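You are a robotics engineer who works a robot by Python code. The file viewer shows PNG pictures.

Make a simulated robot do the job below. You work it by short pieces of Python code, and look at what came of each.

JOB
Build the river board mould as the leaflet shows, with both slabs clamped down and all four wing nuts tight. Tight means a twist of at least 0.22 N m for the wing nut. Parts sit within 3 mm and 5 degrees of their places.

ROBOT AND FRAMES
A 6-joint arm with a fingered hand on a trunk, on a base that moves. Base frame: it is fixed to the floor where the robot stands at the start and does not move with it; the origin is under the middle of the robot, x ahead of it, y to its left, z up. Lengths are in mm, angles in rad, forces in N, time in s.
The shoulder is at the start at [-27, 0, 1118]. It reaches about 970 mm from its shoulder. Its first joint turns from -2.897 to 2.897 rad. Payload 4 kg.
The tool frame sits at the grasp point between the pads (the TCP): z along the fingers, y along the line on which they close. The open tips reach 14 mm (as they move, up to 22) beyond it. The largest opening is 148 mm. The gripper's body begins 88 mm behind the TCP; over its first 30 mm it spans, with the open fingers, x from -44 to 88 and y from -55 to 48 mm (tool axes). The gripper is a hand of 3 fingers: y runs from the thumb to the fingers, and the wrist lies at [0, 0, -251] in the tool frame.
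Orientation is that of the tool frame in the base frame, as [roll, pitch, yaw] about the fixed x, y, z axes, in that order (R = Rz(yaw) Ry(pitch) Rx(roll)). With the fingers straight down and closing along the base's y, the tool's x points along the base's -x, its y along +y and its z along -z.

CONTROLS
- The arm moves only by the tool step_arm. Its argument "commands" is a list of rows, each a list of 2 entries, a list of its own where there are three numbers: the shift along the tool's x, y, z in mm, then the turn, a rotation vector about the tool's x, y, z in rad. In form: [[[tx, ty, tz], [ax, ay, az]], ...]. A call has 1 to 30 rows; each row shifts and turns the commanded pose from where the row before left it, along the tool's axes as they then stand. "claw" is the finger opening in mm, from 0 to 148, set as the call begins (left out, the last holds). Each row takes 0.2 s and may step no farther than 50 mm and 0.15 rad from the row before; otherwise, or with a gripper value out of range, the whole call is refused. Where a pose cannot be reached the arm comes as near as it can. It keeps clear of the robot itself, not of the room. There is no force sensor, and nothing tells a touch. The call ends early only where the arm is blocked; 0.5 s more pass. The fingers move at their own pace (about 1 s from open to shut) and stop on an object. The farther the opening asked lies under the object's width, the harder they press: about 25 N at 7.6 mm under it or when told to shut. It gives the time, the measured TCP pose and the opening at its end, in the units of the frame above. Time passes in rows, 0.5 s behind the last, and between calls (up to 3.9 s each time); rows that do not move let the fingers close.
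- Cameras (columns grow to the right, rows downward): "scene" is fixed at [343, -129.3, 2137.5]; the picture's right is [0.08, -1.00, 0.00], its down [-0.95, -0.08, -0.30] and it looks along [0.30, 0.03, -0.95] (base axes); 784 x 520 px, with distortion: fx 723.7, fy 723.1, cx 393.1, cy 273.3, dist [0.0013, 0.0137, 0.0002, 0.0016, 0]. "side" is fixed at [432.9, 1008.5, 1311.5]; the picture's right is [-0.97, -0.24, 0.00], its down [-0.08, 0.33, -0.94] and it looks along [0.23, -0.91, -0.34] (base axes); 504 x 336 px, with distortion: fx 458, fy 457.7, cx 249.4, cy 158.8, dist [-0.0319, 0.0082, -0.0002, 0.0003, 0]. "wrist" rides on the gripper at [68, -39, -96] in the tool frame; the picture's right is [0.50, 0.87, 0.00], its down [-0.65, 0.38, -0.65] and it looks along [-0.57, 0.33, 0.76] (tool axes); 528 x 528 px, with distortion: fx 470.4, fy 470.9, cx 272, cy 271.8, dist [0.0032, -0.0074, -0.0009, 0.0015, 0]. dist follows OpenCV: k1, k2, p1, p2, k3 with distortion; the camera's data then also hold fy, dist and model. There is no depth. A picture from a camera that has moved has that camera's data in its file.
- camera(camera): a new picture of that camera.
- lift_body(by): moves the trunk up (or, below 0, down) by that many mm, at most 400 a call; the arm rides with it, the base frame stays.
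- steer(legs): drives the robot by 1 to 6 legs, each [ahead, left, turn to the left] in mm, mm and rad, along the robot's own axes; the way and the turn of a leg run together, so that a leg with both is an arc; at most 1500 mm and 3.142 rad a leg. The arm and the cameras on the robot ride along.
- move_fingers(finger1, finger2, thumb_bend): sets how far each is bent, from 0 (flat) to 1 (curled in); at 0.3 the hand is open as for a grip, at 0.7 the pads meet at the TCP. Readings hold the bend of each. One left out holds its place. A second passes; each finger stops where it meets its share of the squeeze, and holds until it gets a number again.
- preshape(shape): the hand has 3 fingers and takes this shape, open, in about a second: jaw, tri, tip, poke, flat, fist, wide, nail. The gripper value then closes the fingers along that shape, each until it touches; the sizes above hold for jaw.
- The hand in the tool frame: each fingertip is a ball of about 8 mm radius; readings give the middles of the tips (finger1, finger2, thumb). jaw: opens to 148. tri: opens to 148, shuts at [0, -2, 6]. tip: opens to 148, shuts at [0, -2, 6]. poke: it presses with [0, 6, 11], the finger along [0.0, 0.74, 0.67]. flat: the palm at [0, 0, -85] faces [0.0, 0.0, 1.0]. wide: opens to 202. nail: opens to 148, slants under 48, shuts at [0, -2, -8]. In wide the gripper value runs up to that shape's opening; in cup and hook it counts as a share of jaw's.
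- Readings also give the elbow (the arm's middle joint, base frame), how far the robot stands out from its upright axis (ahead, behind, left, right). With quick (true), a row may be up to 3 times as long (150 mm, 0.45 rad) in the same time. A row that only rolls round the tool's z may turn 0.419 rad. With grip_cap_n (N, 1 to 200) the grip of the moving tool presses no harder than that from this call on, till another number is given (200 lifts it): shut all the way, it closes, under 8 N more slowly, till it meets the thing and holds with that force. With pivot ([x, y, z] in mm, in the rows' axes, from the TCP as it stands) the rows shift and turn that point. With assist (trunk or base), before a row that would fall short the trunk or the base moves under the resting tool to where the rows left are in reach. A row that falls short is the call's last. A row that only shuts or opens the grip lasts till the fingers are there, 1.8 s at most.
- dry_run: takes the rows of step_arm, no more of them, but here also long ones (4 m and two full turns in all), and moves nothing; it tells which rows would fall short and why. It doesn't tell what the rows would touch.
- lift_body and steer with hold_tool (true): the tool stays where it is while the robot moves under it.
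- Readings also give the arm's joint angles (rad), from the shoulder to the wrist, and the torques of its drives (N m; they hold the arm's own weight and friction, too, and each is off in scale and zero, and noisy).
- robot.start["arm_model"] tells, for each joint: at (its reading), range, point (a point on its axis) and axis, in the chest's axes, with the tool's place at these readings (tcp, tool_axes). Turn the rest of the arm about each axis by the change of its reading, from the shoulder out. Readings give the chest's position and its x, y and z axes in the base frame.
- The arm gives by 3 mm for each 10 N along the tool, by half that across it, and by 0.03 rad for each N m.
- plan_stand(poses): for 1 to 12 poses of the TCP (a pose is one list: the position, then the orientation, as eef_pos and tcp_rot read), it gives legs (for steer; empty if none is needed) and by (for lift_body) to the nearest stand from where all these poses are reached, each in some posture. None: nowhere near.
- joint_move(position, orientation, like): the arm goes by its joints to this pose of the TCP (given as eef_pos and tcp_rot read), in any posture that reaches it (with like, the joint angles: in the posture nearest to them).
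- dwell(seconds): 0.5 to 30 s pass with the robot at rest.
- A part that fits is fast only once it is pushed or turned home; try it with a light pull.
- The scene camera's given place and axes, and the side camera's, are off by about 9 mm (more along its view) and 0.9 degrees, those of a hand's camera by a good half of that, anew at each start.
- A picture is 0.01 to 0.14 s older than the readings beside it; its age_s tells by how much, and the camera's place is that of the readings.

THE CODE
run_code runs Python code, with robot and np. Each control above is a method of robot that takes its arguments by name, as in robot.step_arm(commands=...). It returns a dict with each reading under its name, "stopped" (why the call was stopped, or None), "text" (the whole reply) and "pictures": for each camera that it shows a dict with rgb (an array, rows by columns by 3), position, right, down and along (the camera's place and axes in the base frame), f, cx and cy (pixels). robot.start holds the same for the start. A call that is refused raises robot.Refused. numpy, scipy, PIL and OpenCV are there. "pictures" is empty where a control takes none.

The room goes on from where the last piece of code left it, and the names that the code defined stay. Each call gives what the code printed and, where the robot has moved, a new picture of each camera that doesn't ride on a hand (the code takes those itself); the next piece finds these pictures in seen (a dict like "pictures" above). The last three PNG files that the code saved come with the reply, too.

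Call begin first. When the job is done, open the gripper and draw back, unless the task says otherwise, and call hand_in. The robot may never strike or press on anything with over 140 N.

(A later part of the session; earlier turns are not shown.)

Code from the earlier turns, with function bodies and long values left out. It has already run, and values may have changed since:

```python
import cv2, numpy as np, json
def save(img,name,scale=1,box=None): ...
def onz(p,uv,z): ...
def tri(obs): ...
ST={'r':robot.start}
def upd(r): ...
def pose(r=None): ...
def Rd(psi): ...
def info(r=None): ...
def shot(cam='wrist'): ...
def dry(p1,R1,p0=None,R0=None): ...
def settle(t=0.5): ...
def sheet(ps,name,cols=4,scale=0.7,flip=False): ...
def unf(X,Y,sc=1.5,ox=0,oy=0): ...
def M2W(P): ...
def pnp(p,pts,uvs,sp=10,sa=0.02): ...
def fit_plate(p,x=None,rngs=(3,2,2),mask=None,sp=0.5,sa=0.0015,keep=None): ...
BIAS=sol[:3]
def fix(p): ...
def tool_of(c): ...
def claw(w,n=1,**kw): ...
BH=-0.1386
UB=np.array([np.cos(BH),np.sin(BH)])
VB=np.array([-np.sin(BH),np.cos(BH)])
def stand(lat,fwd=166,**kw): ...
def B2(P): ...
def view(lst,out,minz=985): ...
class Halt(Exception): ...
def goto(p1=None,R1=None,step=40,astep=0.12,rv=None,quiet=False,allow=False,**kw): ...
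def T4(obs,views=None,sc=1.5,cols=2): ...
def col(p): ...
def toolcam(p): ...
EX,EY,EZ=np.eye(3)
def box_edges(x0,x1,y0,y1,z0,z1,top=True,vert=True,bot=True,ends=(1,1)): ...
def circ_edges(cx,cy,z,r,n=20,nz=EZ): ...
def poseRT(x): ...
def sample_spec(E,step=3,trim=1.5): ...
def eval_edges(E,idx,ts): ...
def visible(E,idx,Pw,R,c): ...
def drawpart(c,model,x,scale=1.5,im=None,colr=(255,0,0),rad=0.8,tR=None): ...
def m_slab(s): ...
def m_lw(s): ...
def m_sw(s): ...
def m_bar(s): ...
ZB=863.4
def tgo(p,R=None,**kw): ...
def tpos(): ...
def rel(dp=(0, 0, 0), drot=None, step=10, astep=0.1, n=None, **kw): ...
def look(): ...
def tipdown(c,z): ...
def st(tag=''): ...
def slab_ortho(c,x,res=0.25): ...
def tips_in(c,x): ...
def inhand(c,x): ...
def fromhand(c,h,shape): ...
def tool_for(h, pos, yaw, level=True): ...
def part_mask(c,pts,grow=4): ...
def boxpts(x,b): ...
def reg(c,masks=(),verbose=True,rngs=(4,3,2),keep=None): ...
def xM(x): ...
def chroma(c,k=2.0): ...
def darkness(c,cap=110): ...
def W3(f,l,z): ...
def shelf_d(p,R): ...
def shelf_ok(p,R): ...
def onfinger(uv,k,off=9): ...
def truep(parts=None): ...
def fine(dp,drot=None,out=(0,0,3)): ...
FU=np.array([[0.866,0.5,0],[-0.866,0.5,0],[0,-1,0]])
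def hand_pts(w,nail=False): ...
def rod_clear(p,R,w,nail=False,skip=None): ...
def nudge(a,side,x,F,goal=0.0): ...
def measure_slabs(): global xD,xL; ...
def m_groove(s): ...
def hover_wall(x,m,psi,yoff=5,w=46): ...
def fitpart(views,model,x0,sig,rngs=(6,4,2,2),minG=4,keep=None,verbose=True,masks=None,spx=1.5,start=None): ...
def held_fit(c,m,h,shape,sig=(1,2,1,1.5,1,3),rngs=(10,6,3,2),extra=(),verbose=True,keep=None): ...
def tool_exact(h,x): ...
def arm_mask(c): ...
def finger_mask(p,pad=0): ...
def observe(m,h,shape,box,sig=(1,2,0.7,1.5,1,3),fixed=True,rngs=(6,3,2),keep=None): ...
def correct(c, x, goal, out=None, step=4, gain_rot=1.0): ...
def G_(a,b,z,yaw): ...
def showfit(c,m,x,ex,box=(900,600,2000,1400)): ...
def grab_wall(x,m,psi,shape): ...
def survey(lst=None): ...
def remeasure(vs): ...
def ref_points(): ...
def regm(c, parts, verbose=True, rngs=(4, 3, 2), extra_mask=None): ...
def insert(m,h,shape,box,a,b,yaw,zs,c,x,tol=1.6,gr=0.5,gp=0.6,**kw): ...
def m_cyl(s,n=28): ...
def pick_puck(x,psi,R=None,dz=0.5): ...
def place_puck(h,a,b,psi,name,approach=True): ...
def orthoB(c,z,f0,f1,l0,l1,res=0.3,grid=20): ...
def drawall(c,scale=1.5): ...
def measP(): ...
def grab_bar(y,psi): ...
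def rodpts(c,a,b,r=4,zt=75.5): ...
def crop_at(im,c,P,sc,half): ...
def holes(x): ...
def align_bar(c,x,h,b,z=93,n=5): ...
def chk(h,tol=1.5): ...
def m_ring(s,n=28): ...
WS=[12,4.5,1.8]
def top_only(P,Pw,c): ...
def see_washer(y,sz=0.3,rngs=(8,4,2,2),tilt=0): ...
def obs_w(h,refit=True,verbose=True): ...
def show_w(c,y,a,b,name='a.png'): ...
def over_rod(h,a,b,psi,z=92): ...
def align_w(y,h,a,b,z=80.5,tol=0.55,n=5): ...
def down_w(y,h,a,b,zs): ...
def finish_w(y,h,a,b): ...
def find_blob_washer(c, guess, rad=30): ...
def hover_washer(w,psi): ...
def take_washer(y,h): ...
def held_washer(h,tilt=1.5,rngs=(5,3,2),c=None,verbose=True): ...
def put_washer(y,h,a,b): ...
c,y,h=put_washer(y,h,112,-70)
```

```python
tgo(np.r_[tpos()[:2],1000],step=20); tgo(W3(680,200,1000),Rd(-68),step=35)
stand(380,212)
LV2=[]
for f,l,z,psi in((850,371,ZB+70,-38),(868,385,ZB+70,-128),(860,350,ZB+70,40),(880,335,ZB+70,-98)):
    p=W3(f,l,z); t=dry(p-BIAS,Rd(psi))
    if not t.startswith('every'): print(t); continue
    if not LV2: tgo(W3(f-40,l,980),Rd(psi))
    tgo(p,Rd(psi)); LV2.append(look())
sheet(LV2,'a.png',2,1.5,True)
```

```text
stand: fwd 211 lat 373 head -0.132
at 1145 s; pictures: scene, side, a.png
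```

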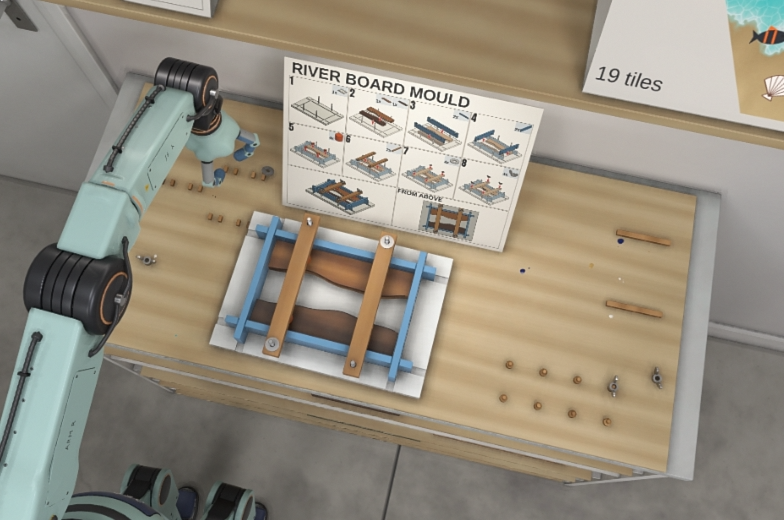

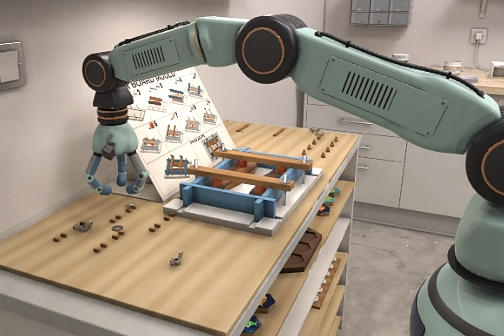

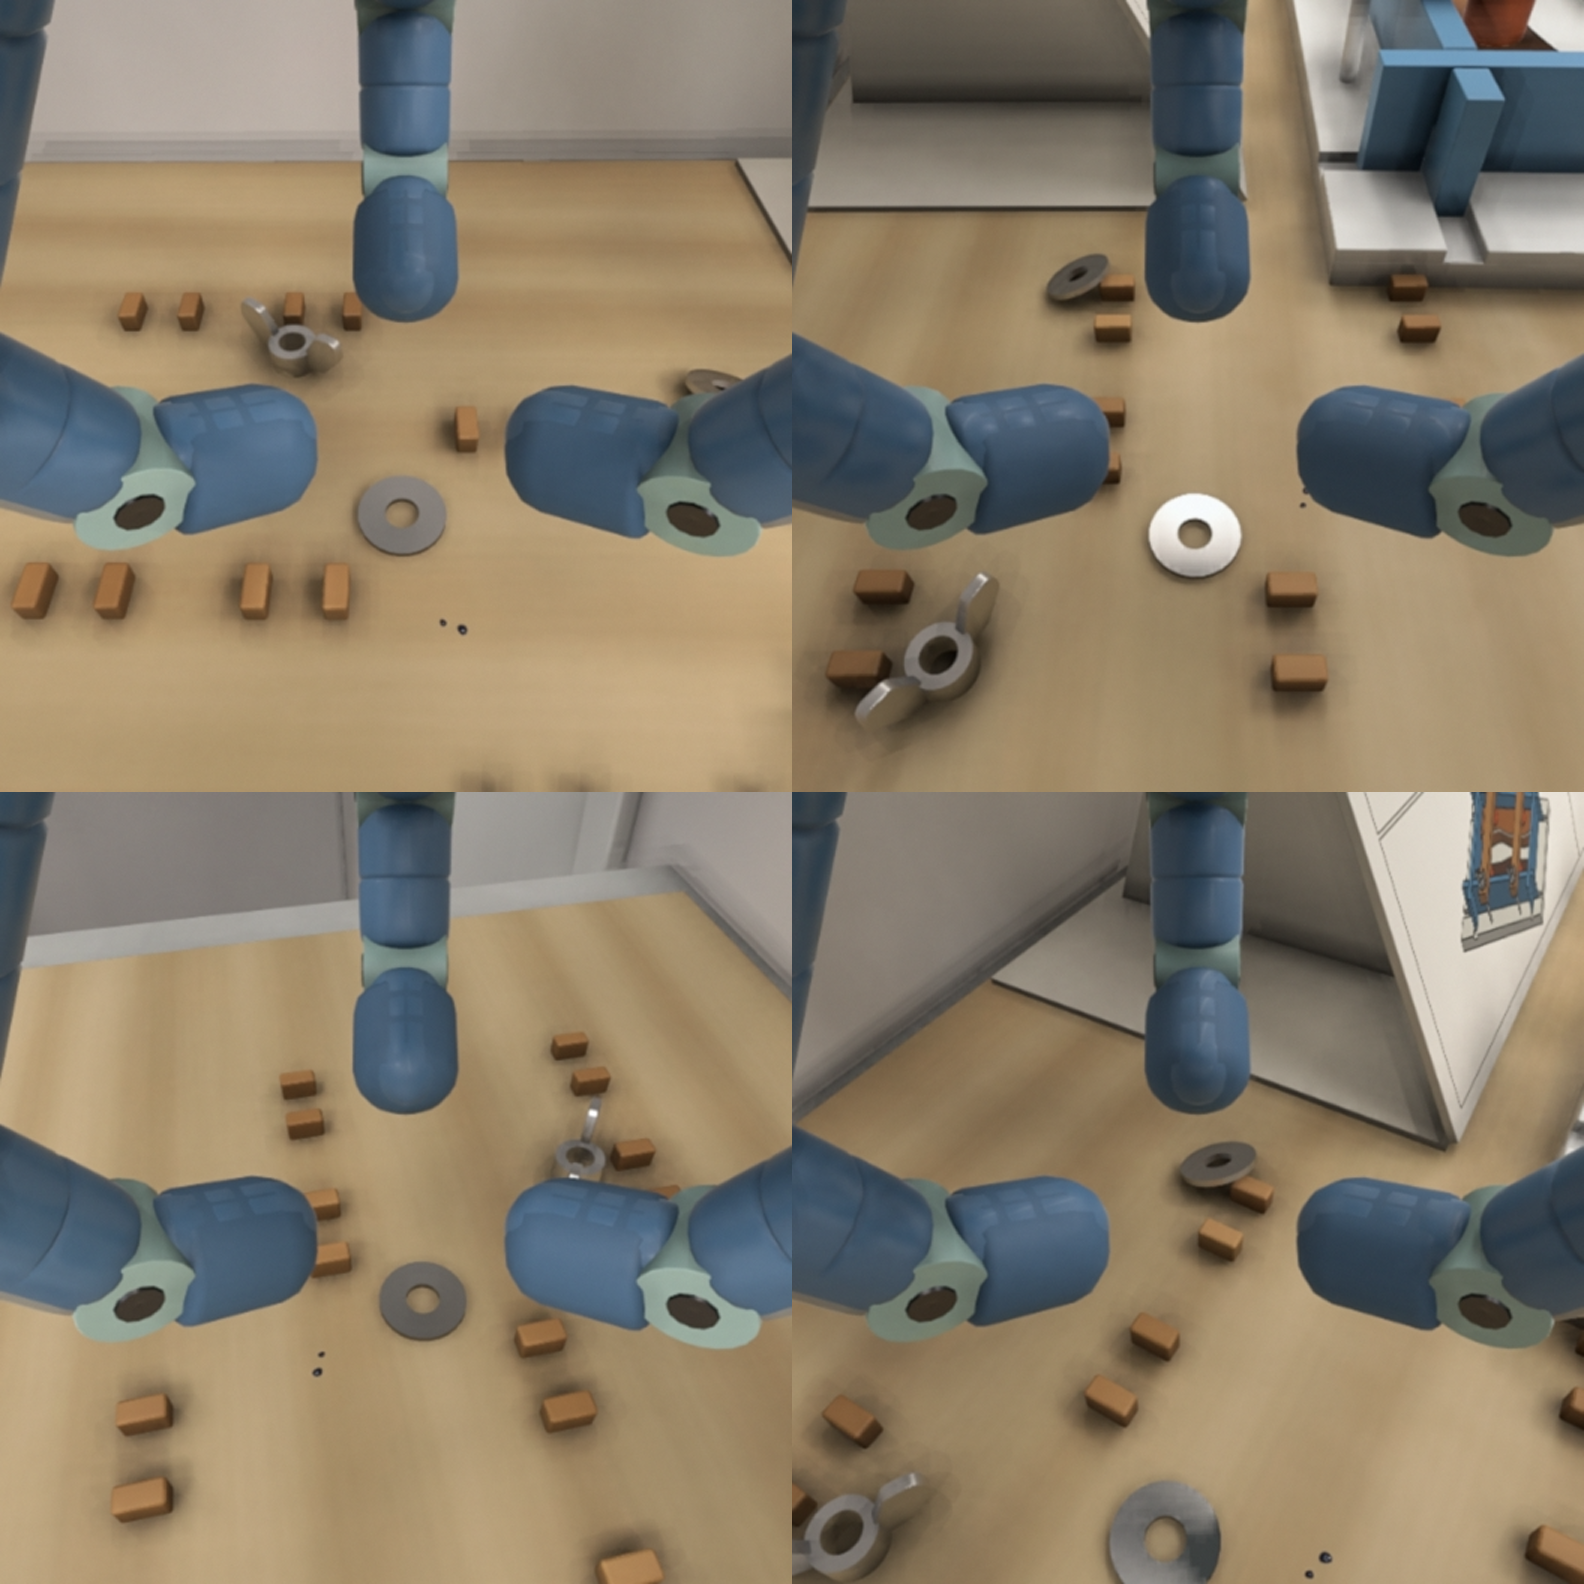

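```python
w3=onz(LV2[0],unf(402,514),ZB+1.6); y3=fitpart(LV2,m_ring,np.r_[w3,0,0,0,WS],[3,3,1,0,0,0,0,0,0],rngs=(6,3,2),keep=top_only); print('w3',B2(y3[:3]))
def m_box(s): return box_edges(-s[0]/2,s[0]/2,-s[1]/2,s[1]/2,-s[2],0)
BLK=[]
for f,ls in((947,(461,441,406,386)),(893,(351,331,296,276)),(846,(463,443,408,388)),(794,(352,332,297,277))):
    for l in ls:
        x0=np.r_[W3(f,l,ZB+6.5),np.degrees(BH),0,0,11,6,6.5]
        try:
            y=fitpart(LV2,m_box,x0,[3,3,1,0,0,0,1,1,0],rngs=(7,4,2),verbose=False); print(f,l,B2(y[:3]).round(1),y[6:].round(1),'%.2f %d'%ST['fit']); BLK.append(y)
        except Exception as e: print(f,l,e); BLK.append(x0)
P4,e=tri([(LV2[1],unf(1078,274,1.5,792,0)),(LV2[3],unf(1218,1161,1.5,792,792))]); print(B2(P4),e)
N2,e=tri([(LV2[0],unf(291,342)),(LV2[1],unf(938,654,1.5,792,0)),(LV2[2],unf(579,1157,1.5,0,792))]); print('nut',B2(N2),e)
ims=[]
for c in LV2:
    im=drawpart(c,m_ring,y3,1.5)
    for y in BLK: im=drawpart(c,m_box,y,1.5,im,rad=0.5)
    ims.append(im)
sheet(ims,'a.png',2,1,True)
```

```text
fit [912.11 247.63 864.03   0.     0.     0.    12.     4.5    1.8 ] med 0.46 px n [44, 44, 37, 35] sd [0.1  0.1  0.23]
w3 [869.149 371.264 864.032]
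947 461 [947.3 462.6 869.5] [11.2  6.1  6.5] 0.62 83
947 441 [946.8 442.4 869.6] [11.3  6.   6.5] 0.54 82
947 406 [946.6 406.7 869.5] [11.4  5.8  6.5] 0.76 126
947 386 [946.4 386.9 869.9] [11.8  5.7  6.5] 0.35 97
893 351 [895.3 351.9 869.1] [10.9  5.9  6.5] 0.52 112
893 331 [894.8 331.9 869.1] [10.8  5.9  6.5] 0.32 85
893 296 [894.8 296.3 869.1] [11.2  6.1  6.5] 0.39 104
893 276 [894.4 276.8 869.5] [11.3  6.1  6.5] 0.29 67
846 463 [846.7 463.7 869.5] [11.2  5.9  6.5] 0.48 78
846 443 [846.4 443.7 869.3] [11.1  5.9  6.5] 0.41 72
846 408 [845.8 408.1 869.9] [10.9  5.8  6.5] 0.38 88
846 388 [846.  388.2 869.5] [11.4  5.8  6.5] 0.71 99
794 352 [794.2 352.7 870. ] [11.6  5.7  6.5] 0.32 43
794 332 [794.  333.  869.2] [11.7  5.8  6.5] 0.42 66
794 297 [794.7 298.4 869.9] [11.3  5.9  6.5] 0.26 55
794 277 [794.3 278.4 869.7] [11.3  6.2  6.5] 0.30 43
[908.735 271.459 867.967] [0.01, 0.01]
nut [927.203 405.506 871.363] [0.56, 0.46, 0.86]
at 1145 s; pictures: a.png
```

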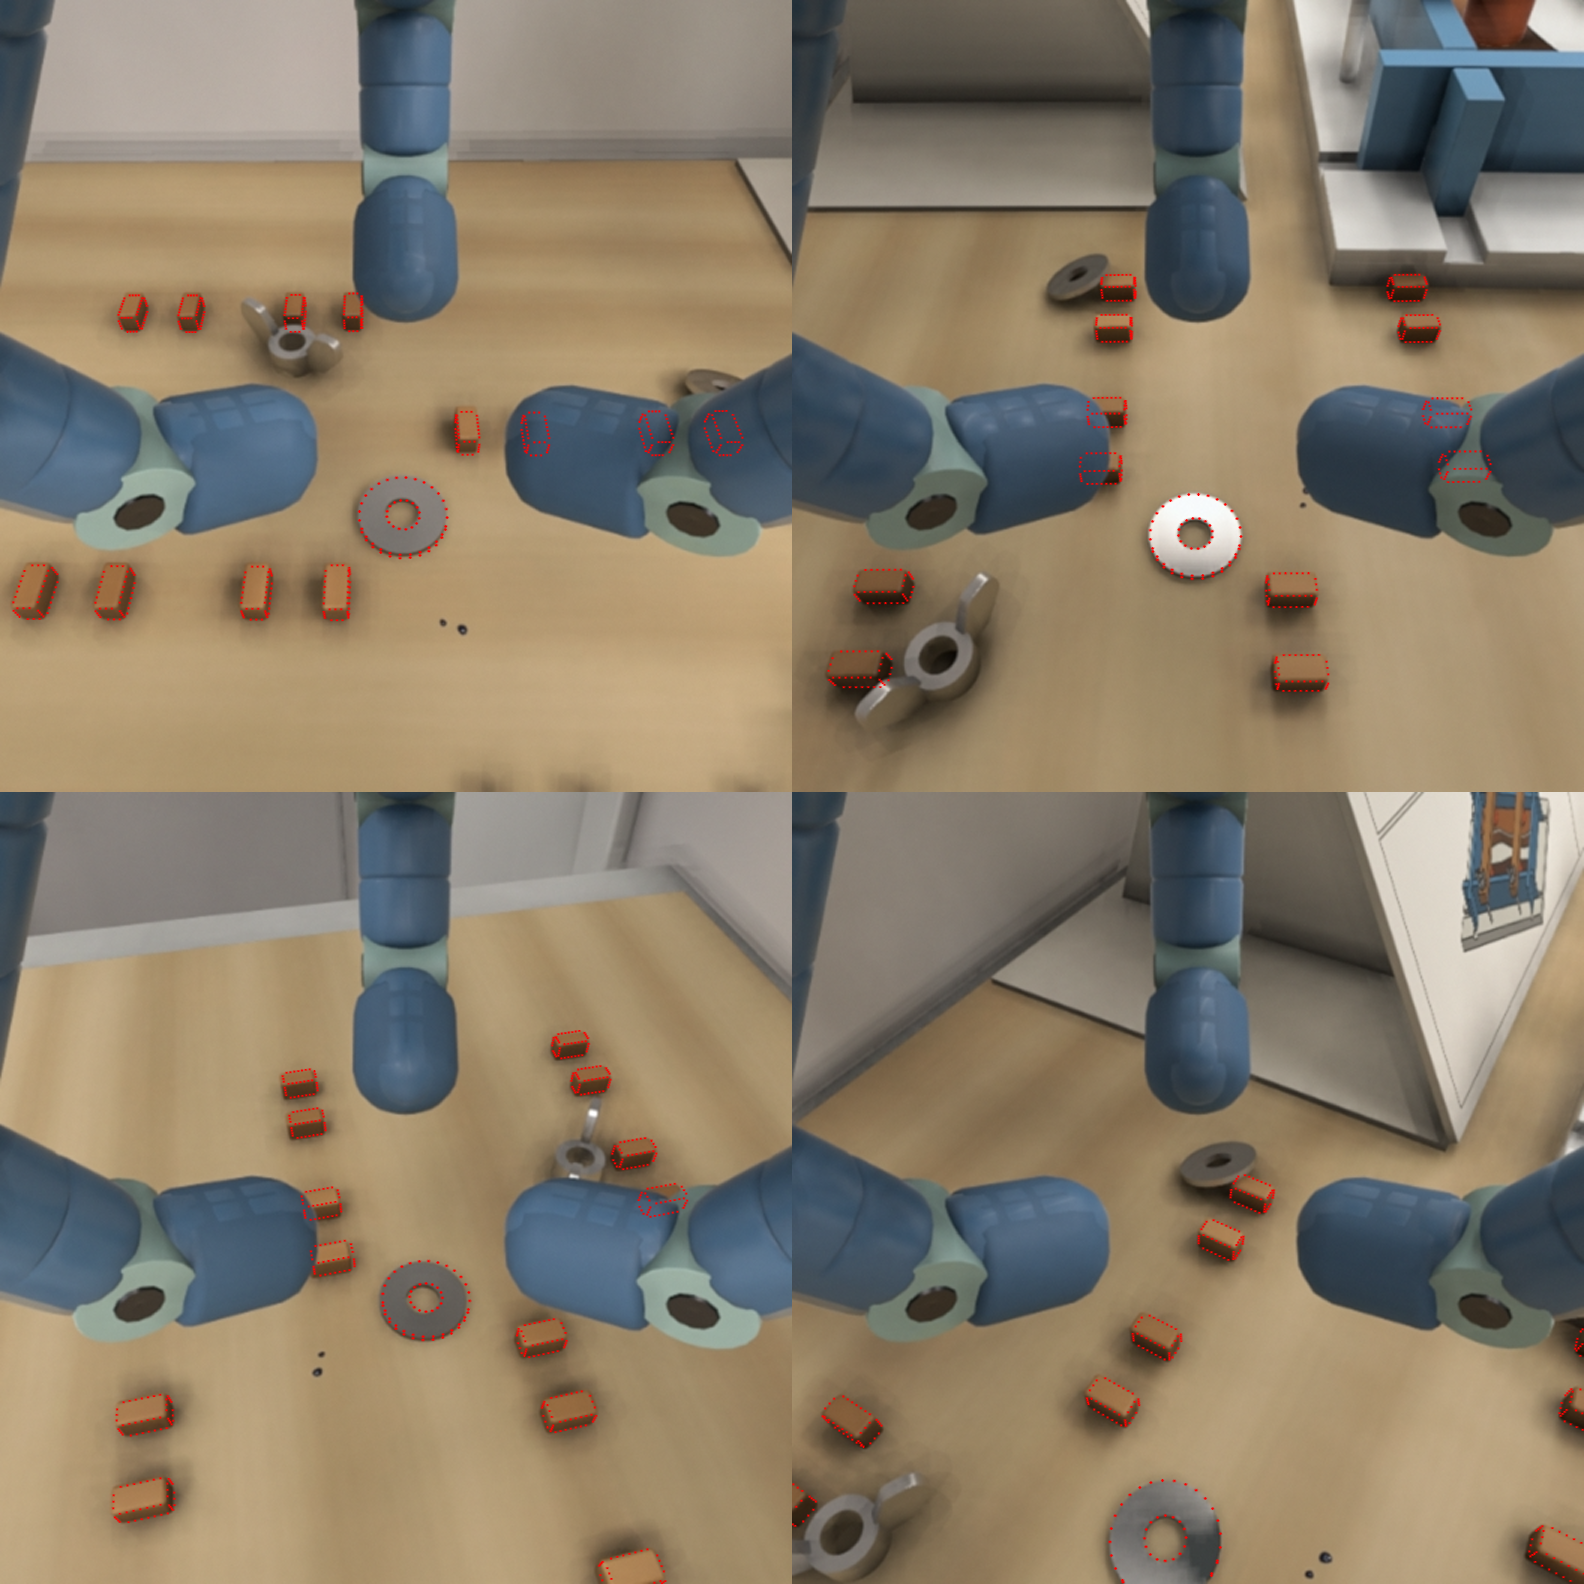

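```python
BLKB=np.array([B2(y[:3])[:2] for y in BLK])
def blk_dist(P):
    Q=np.array([B2(p) for p in P]); d=np.abs(Q[:,None,:2]-BLKB[None])-[6,3]; dz=np.maximum(0,Q[:,2:3]-869.6)
    return np.sqrt((np.maximum(d,0)**2).sum(2)+dz**2)
def nail_caps(w):
    r=w/2+8; out=[]
    ch=[(r,-8.3,8.3),(r+8,-12.2,9.3),(r+20,-18,10),(r+37,-46,11),(37,-91,11)]
    for u in FU:
        for A,B in zip(ch[:-1],ch[1:]):
            for s_ in np.linspace(0,1,5):
                q=np.array(A)*(1-s_)+np.array(B)*s_; out.append([*(u*q[0]+EZ*q[1]),q[2]])
    return np.array(out)
for psi in range(-120,0,5):
    o=[]
    for w in(28,32):
        H=nail_caps(w); P=np.r_[y3[:2],863.1]+H[:,:3]@Rd(psi).T; o.append((blk_dist(P).min(1)-H[:,3]).min())
    print(psi,np.round(o,1))
y4=np.r_[P4,np.degrees(BH),20,0,WS]
for r0 in(-15,0,15):
    y=fitpart([LV2[1],LV2[3],LV2[0]],m_ring,np.r_[P4,np.degrees(BH),18,r0,WS],[2,2,2,0,15,15,0,0,0],rngs=(6,3,2,2),keep=top_only)
    if r0==-15 or ST['fit'][0]<bf: y4=y; bf=ST['fit'][0]
print(B2(y4[:3]),y4[3:6])
sheet([crop_at(drawpart(c,m_ring,y4,6),c,y4[:3],6,250) for c in(LV2[1],LV2[3],LV2[0])],'a.png',3,1,True)
```

```text
-120 [-3.2 -3.7]
-115 [-1.6 -2.1]
-110 [ 0.2 -0.1]
-105 [1.1 0.3]
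-100 [-0.3 -0.5]
-95 [-2.2 -2.5]
-90 [-3.5 -4.1]
-85 [-4.3 -4.9]
-80 [-5.  -5.7]
-75 [-5.  -5.7]
-70 [-4.2 -4.8]
-65 [-3.1 -3.6]
-60 [-1.6 -2.1]
-55 [ 0.2 -0.3]
-50 [1.  0.3]
-45 [-0.4 -1.3]
-40 [-1.9 -2.1]
-35 [-3.6 -4. ]
-30 [-4.9 -5.5]
-25 [-5.7 -6.3]
-20 [-6.3 -6.5]
-15 [-6.4 -6.5]
-10 [-5.5 -6.1]
-5 [-4.5 -5.1]
fit [937.77 143.66 867.56  -7.94  20.48   4.77  12.     4.5    1.8 ] med 0.58 px n [38, 36, 0] sd [0.29 0.96 0.93 1.51 1.11]
fit [937.89 143.81 867.68  -7.94  21.07   4.85  12.     4.5    1.8 ] med 0.56 px n [38, 36, 0] sd [0.29 0.98 0.95 1.54 1.12]
fit [937.98 142.97 867.97  -7.94  22.38  10.26  12.     4.5    1.8 ] med 0.13 px n [36, 37, 0] sd [0.23 0.86 0.85 1.06 1.13]
[909.234 271.192 867.967] [-7.941 22.377 10.265]
at 1145 s; pictures: a.png
```

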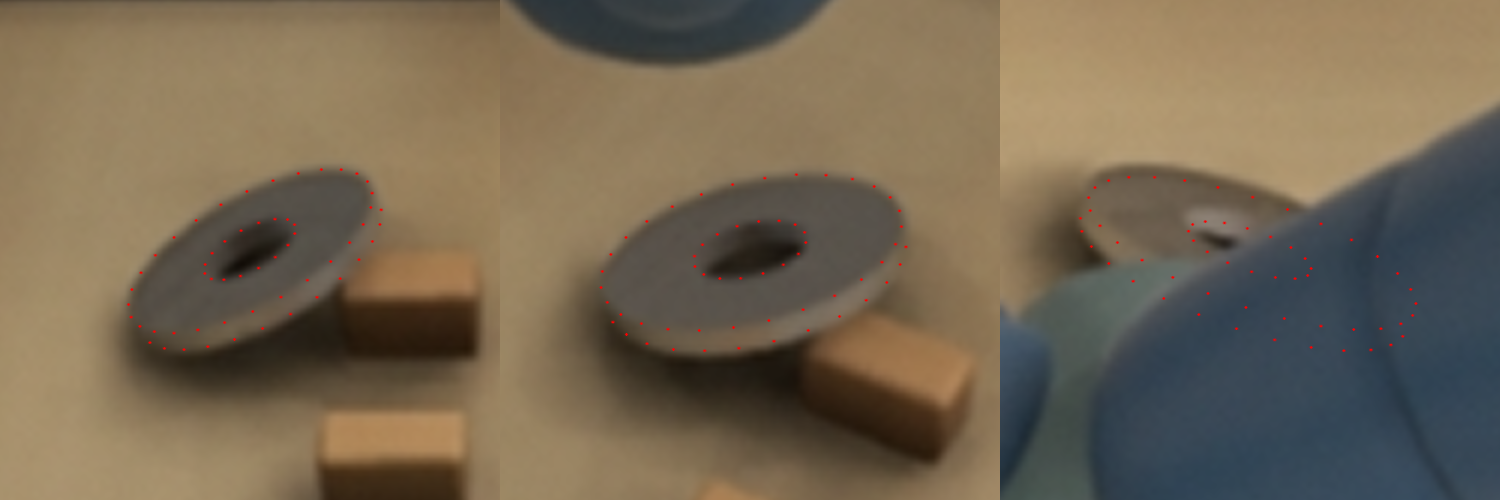

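```python
off=1.5*(np.cos(np.radians(53))*np.r_[UB,0]+np.sin(np.radians(53))*np.r_[VB,0])
for psi in(-54,-52,-50,-48,-46):
    H=nail_caps(32); P=np.r_[y3[:2],863.1]+off+H[:,:3]@Rd(psi).T; print(psi,(blk_dist(P).min(1)-H[:,3]).min().round(1))
tgo(np.r_[y3[:2],ZB+60]+off,Rd(-50),claw=32); tgo(np.r_[y3[:2],ZB+22]+off,step=12)
c,y,h=see_washer(np.r_[y3[:2],ZB+1.5,y3[3:]],sz=1)
offt=pose()[1].T@off
rel(pose()[1]@(h[0]+offt-[0,0,7]),step=5); c,y,h=see_washer(y,sz=1); print(-offt)
save(drawpart(c,m_ring,y,2)[::-1,::-1],'a.png')
```

```text
-54 1.1
-52 1.7
-50 0.9
-48 0.1
-46 -0.6
washer in hand [ 0.16 -0.7  20.75] z 864.9 fit 0.09 33 tips [[20.9, 11.9, -7.7], [-21.2, 12.1, -7.7], [0.1, -24.4, -7.7]] tq -27.16
washer in hand [-0.37 -1.66  7.84] z 865.0 fit 0.11 41 tips [[20.9, 11.9, -7.7], [-21.2, 12.1, -7.7], [0.1, -24.4, -7.7]] tq -27.24
[-0.129 -1.494  0.002]
at 1149 s; pictures: scene, side, a.png
```

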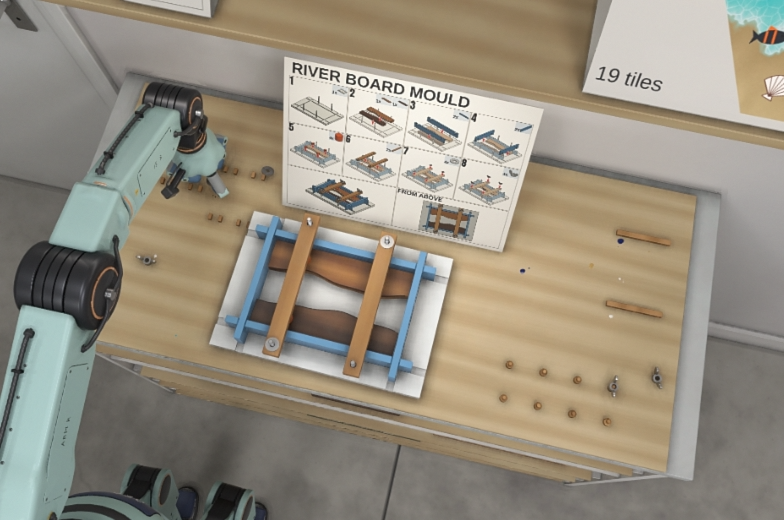

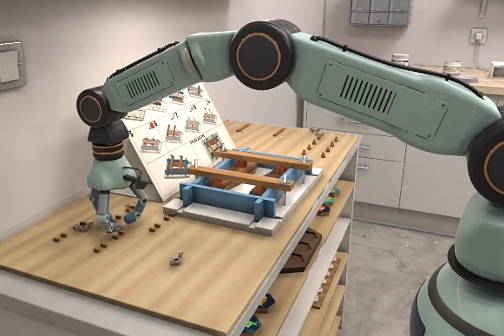

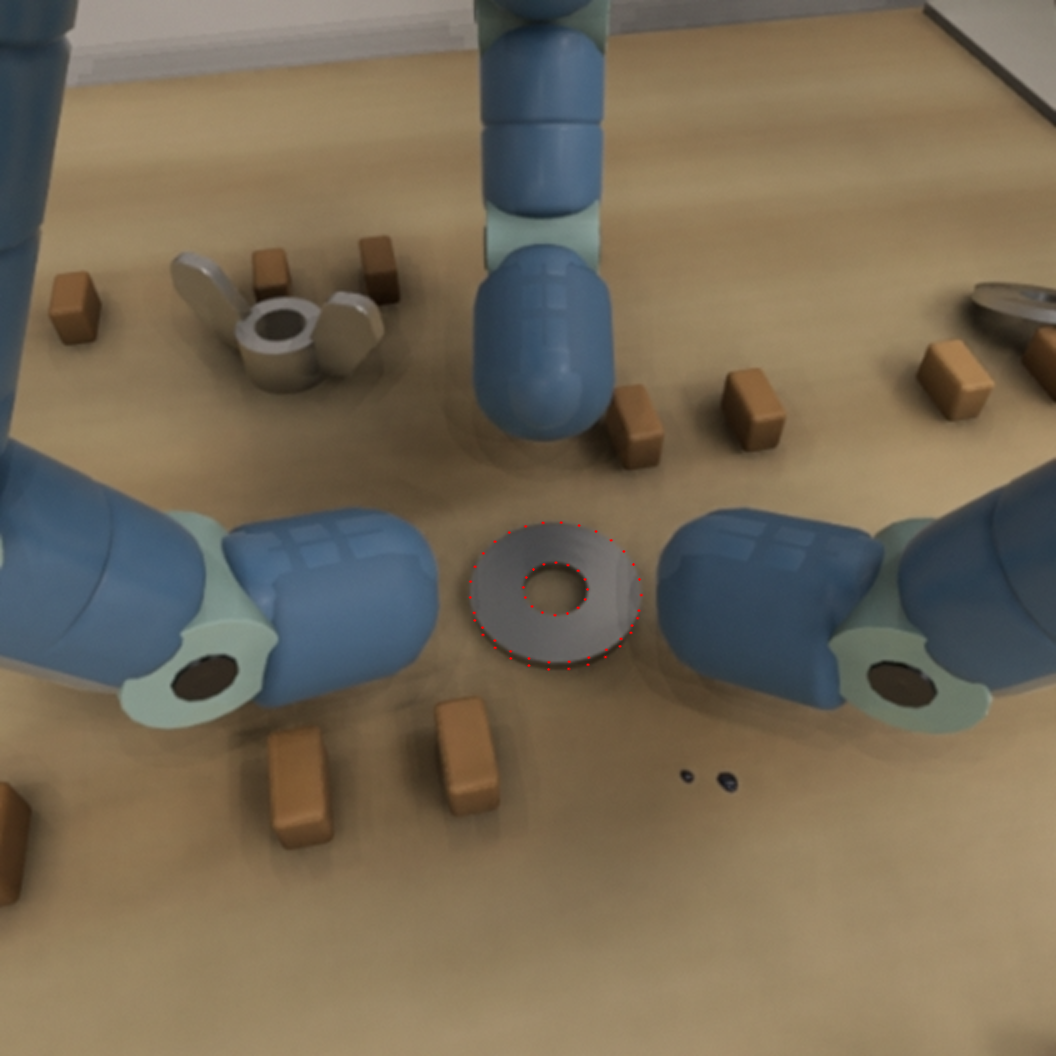

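```python
rel((0,0,-4),(0,0,-2),step=3); c,y,h=see_washer(y,sz=1)
tq0=ST['r']['joint torques'][1]
d=h[0]+offt-[0,0,-2.5]; d[:2]*=0.7; rel(pose()[1]@d,step=2.5); c,y,h=see_washer(y,sz=1)
for i in range(5):
    rel((0,0,-1.3),step=2); c,y,h=see_washer(y,sz=1)
    if ST['r']['joint torques'][1]-tq0>2.0: break
save(drawpart(c,m_ring,y,1.5)[::-1,::-1],'a.png')
if h[0][2]<-3.6:
    claw(0,1,grip_cap_n=5); settle(); st(); rel((0,0,16),step=8)
    c,y,h=held_washer((np.array([0,-0.5,-3.8]),pose()[1].T)); save(drawpart(c,m_ring,y,1.5)[::-1,::-1],'b.png')
```

```text
washer in hand [-0.26 -1.73  3.2 ] z 865.3 fit 0.08 44 tips [[20.9, 11.9, -7.7], [-21.2, 12.1, -7.7], [0.1, -24.4, -7.7]] tq -26.83
washer in hand [-0.02 -1.83 -2.31] z 865.0 fit 0.09 42 tips [[20.9, 11.9, -7.7], [-21.2, 12.1, -7.7], [0.1, -24.4, -7.7]] tq -27.06
washer in hand [-0.26 -1.65 -3.43] z 865.5 fit 0.06 43 tips [[20.9, 11.9, -7.7], [-21.2, 12.1, -7.7], [0.1, -24.4, -7.7]] tq -27.28
washer in hand [ 0.03 -1.72 -4.28] z 865.3 fit 0.06 40 tips [[20.9, 11.9, -7.7], [-21.2, 12.1, -7.7], [0.1, -24.4, -7.7]] tq -25.22
washer in hand [ 0.06 -1.64 -4.64] z 865.1 fit 0.06 42 tips [[20.9, 11.9, -7.7], [-21.2, 12.1, -7.7], [0.1, -24.4, -7.7]] tq -23.69
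 p [911.916 248.448 860.342] w 19.7 tips [[14.3, 8.2, -9.3], [-13.6, 7.5, -9.4], [0.4, -17.5, -9.2]] tq [0.51, -23.86, 0.21, -5.1, -0.05, 0.12, 0.09]
washer in hand [-0.21 -0.39 -4.1 ] tilt [-0.6  0.2] fit 0.25 27 tips [[14.0, 8.2, -8.1], [-14.6, 8.5, -8.5], [0.1, -17.3, -8.3]]
at 1157 s; pictures: scene, side, a.png, b.png
```

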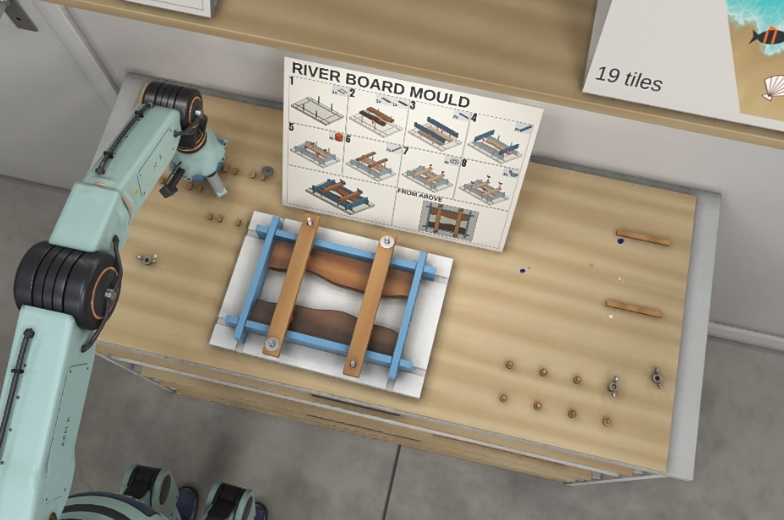

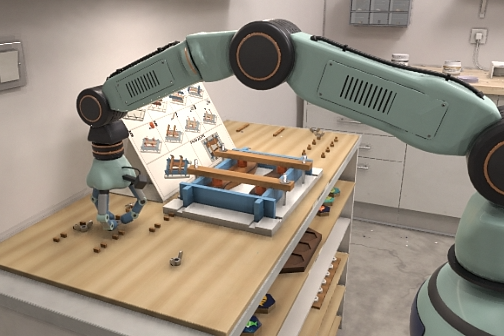

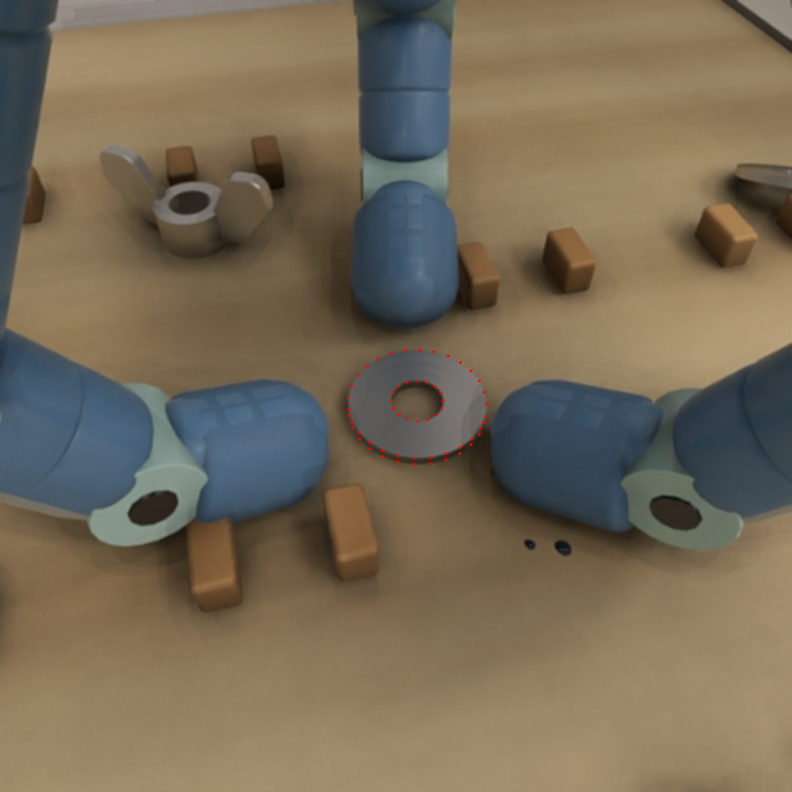

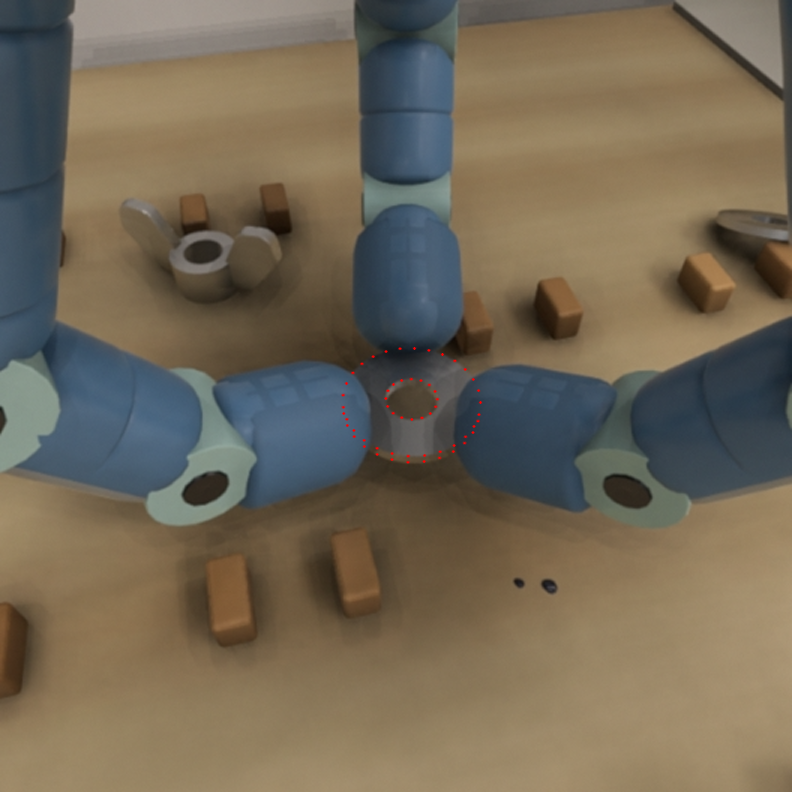

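```python
rel((0,0,48),step=8); c,y,h=held_washer(h)
tgo(W3(770,350,1000),step=20); tgo(W3(740,260,1000),Rd(-150),step=30)
c,y,h=over_rod(h,112,70,-150,z=100); show_w(c,y,112,70,'c.png')
if ST['reg'][1]>100 and ST['fit'][1]>18: c,y,h=put_washer(y,h,112,70)
```

```text
washer in hand [ 0.15 -0.26 -3.94] tilt [ 0.4 -0.3] fit 0.29 26 tips [[14.0, 8.2, -8.1], [-13.9, 8.8, -7.9], [0.1, -17.3, -8.3]]
M [111.94  71.23 100.9   10.12  -0.2   -0.19] hand [ 0.03 -0.81 -4.01] fit 0.13 27 reg [ 0.5 -0.4 -0.1] 338 tq -25.33 w 17.4
M [112.19  68.09  79.63  10.12  -0.42   0.03] hand [ 0.04 -0.79 -3.97] fit 0.09 28 reg [-0.2 -0.4 -0.1] 258 tq -24.66 w 17.4
M [111.67  71.35  81.27  10.12  -0.77  -0.12] hand [-0.01 -0.79 -3.96] fit 0.21 29 reg [ 0.1 -0.6 -0.6] 283 tq -24.74 w 17.8
M [111.92  70.41  80.25  10.12  -0.75  -0.06] hand [-0.   -0.8  -3.95] fit 0.18 28 reg [ 1.  -0.2 -0.9] 269 tq -24.73 w 17.8
M [112.72  69.6   78.16  10.12   0.12  -0.87] hand [ 0.47 -0.76 -4.13] fit 0.24 28 reg [ 0.4 -0.2 -0.1] 256 tq -24.89 w 18.0
M [112.17  69.49  74.3   10.12   0.54  -0.9 ] hand [ 0.49 -0.81 -4.13] fit 0.38 26 reg [ 0.5 -0.8 -0.6] 245 tq -24.66 w 18.0
M [111.71  69.88  73.45  10.12  -0.5    0.43] hand [-0.37 -0.68 -3.87] fit 0.29 29 reg [ 0.1 -0.2 -0.4] 235 tq -24.51 w 17.9
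M [111.76  69.81  70.99  10.12  -0.52   0.42] hand [-0.37 -0.68 -3.87] fit 0.29 29 reg [ 0.   0.2 -1.1] 226 tq -24.73 w 17.6
washer in hand [-0.08 -0.81 -3.88] tilt [-0.4  0.6] fit 0.27 23 tips [[15.6, 8.2, -8.2], [-13.9, 7.9, -8.1], [0.2, -16.8, -7.3]]
M [111.95  69.74  63.62  10.1   -0.5    0.43] hand [-0.37 -0.68 -3.87] fit 0.27 23 reg [ 0.2 -0.6  0.4] 195 tq -24.72 w 17.6
M [111.87  69.72  59.92  10.11  -0.52   0.43] hand [-0.37 -0.68 -3.87] fit 0.27 23 reg [ 0.5 -0.3 -0.3] 180 tq -25.21 w 17.6
M [111.65  70.49  57.9   10.09  -0.48   0.44] hand [-0.37 -0.68 -3.87] fit 0.27 23 reg [ 0.8 -0.4 -0.1] 175 tq -25.01 w 17.9
 p [810.816  42.848 933.542] w 35.9 tips [[22.4, 13.0, -8.0], [-22.1, 12.5, -8.0], [0.6, -25.7, -7.7]] tq [1.82, -25.36, 0.04, -5.89, 0.01, 0.03, 0.08]
at 1186 s; pictures: scene, side, c.png, b.png, a.png
```

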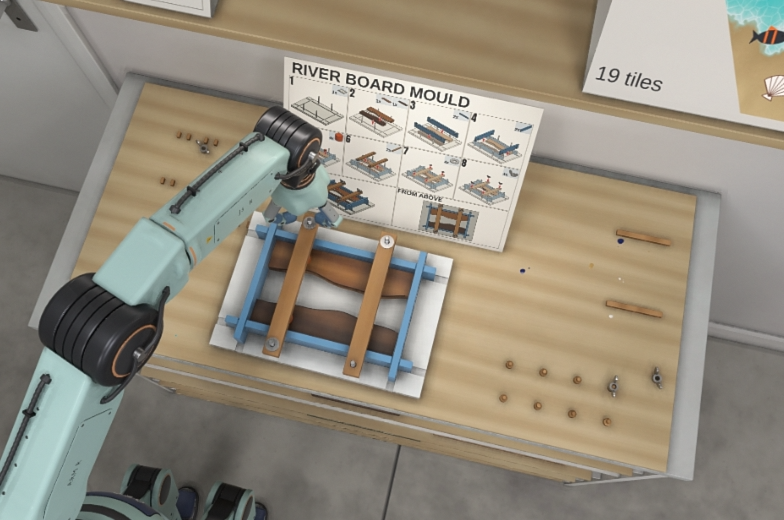

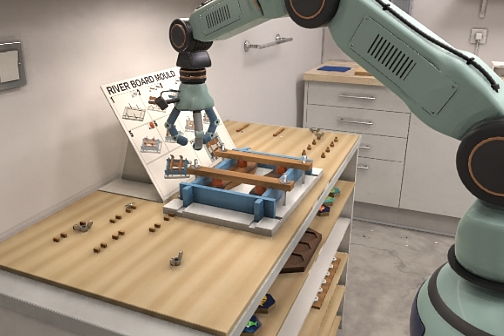

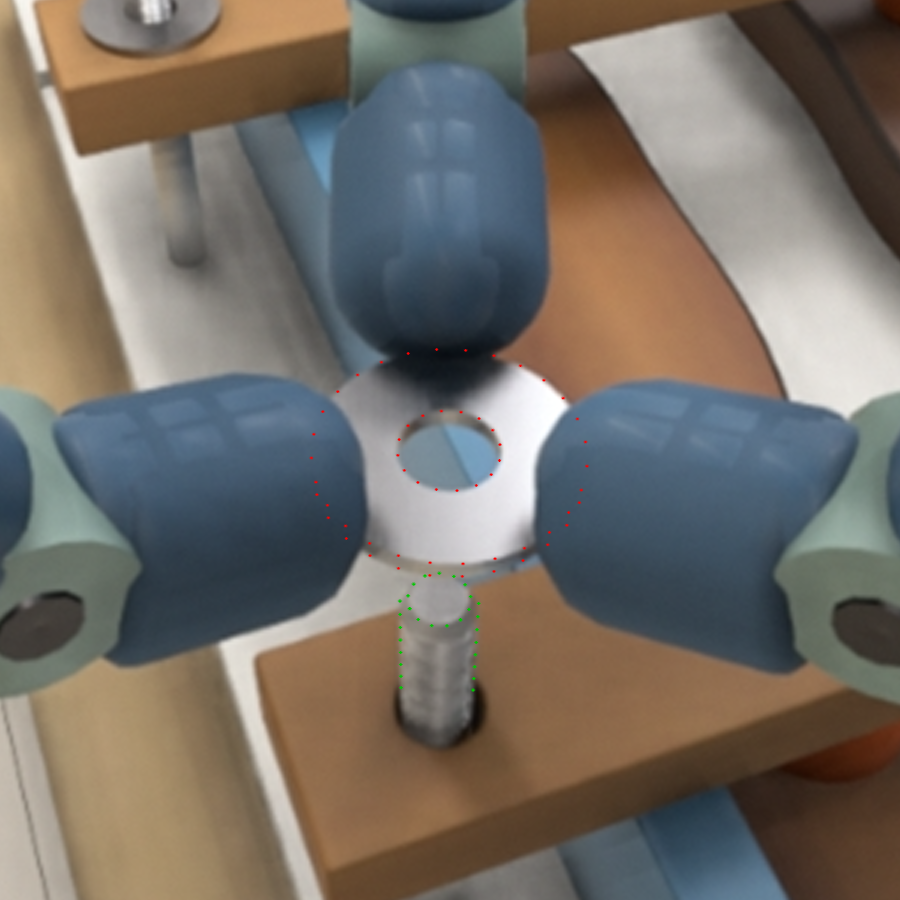

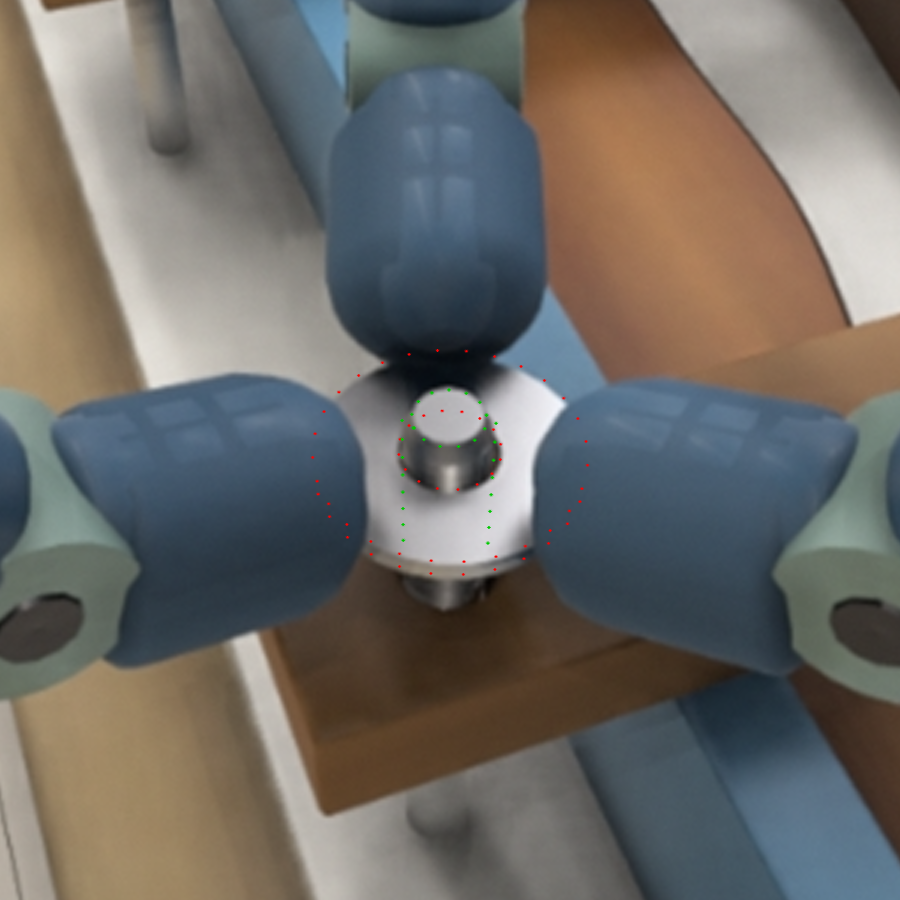

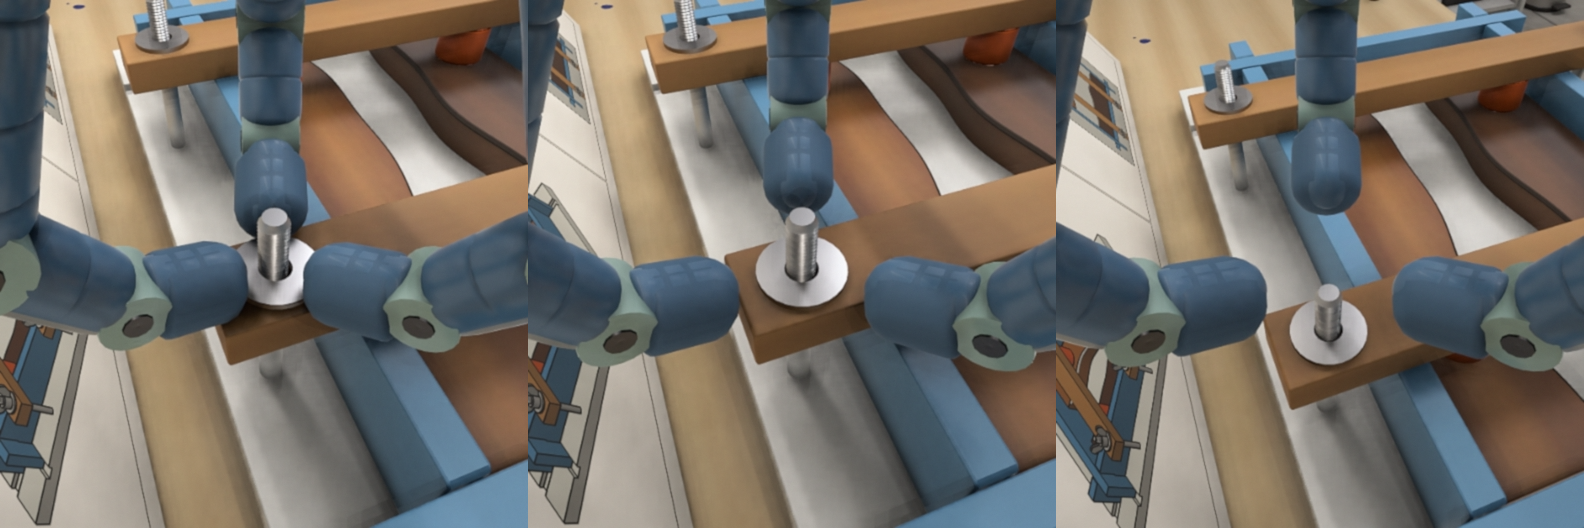

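```python
tgo(np.r_[tpos()[:2],1000],step=20); tgo(W3(740,280,1000),Rd(-98),step=35); tgo(W3(740,400,990),Rd(-8),step=35)
r=upd(robot.preshape(shape='poke')); print(r['fingertips'],r['bend'],r['width']); c=look(); s1=fix(shot('side'))
save(c['rgb'][::-1,::-1],'a.png',1.5); save(crop_at(cv2.resize(s1['rgb'],None,fx=5,fy=5,interpolation=cv2.INTER_CUBIC),s1,tpos()+[0,0,60],5,400),'b.png')
```

```text
[[15.6, 8.6, -31.3], [-16.5, 8.4, -31.3], [0.1, 4.3, 5.1]] [0.78, 0.78, 0.91] 0.0
at 1194 s; pictures: scene, side, a.png, b.png
```

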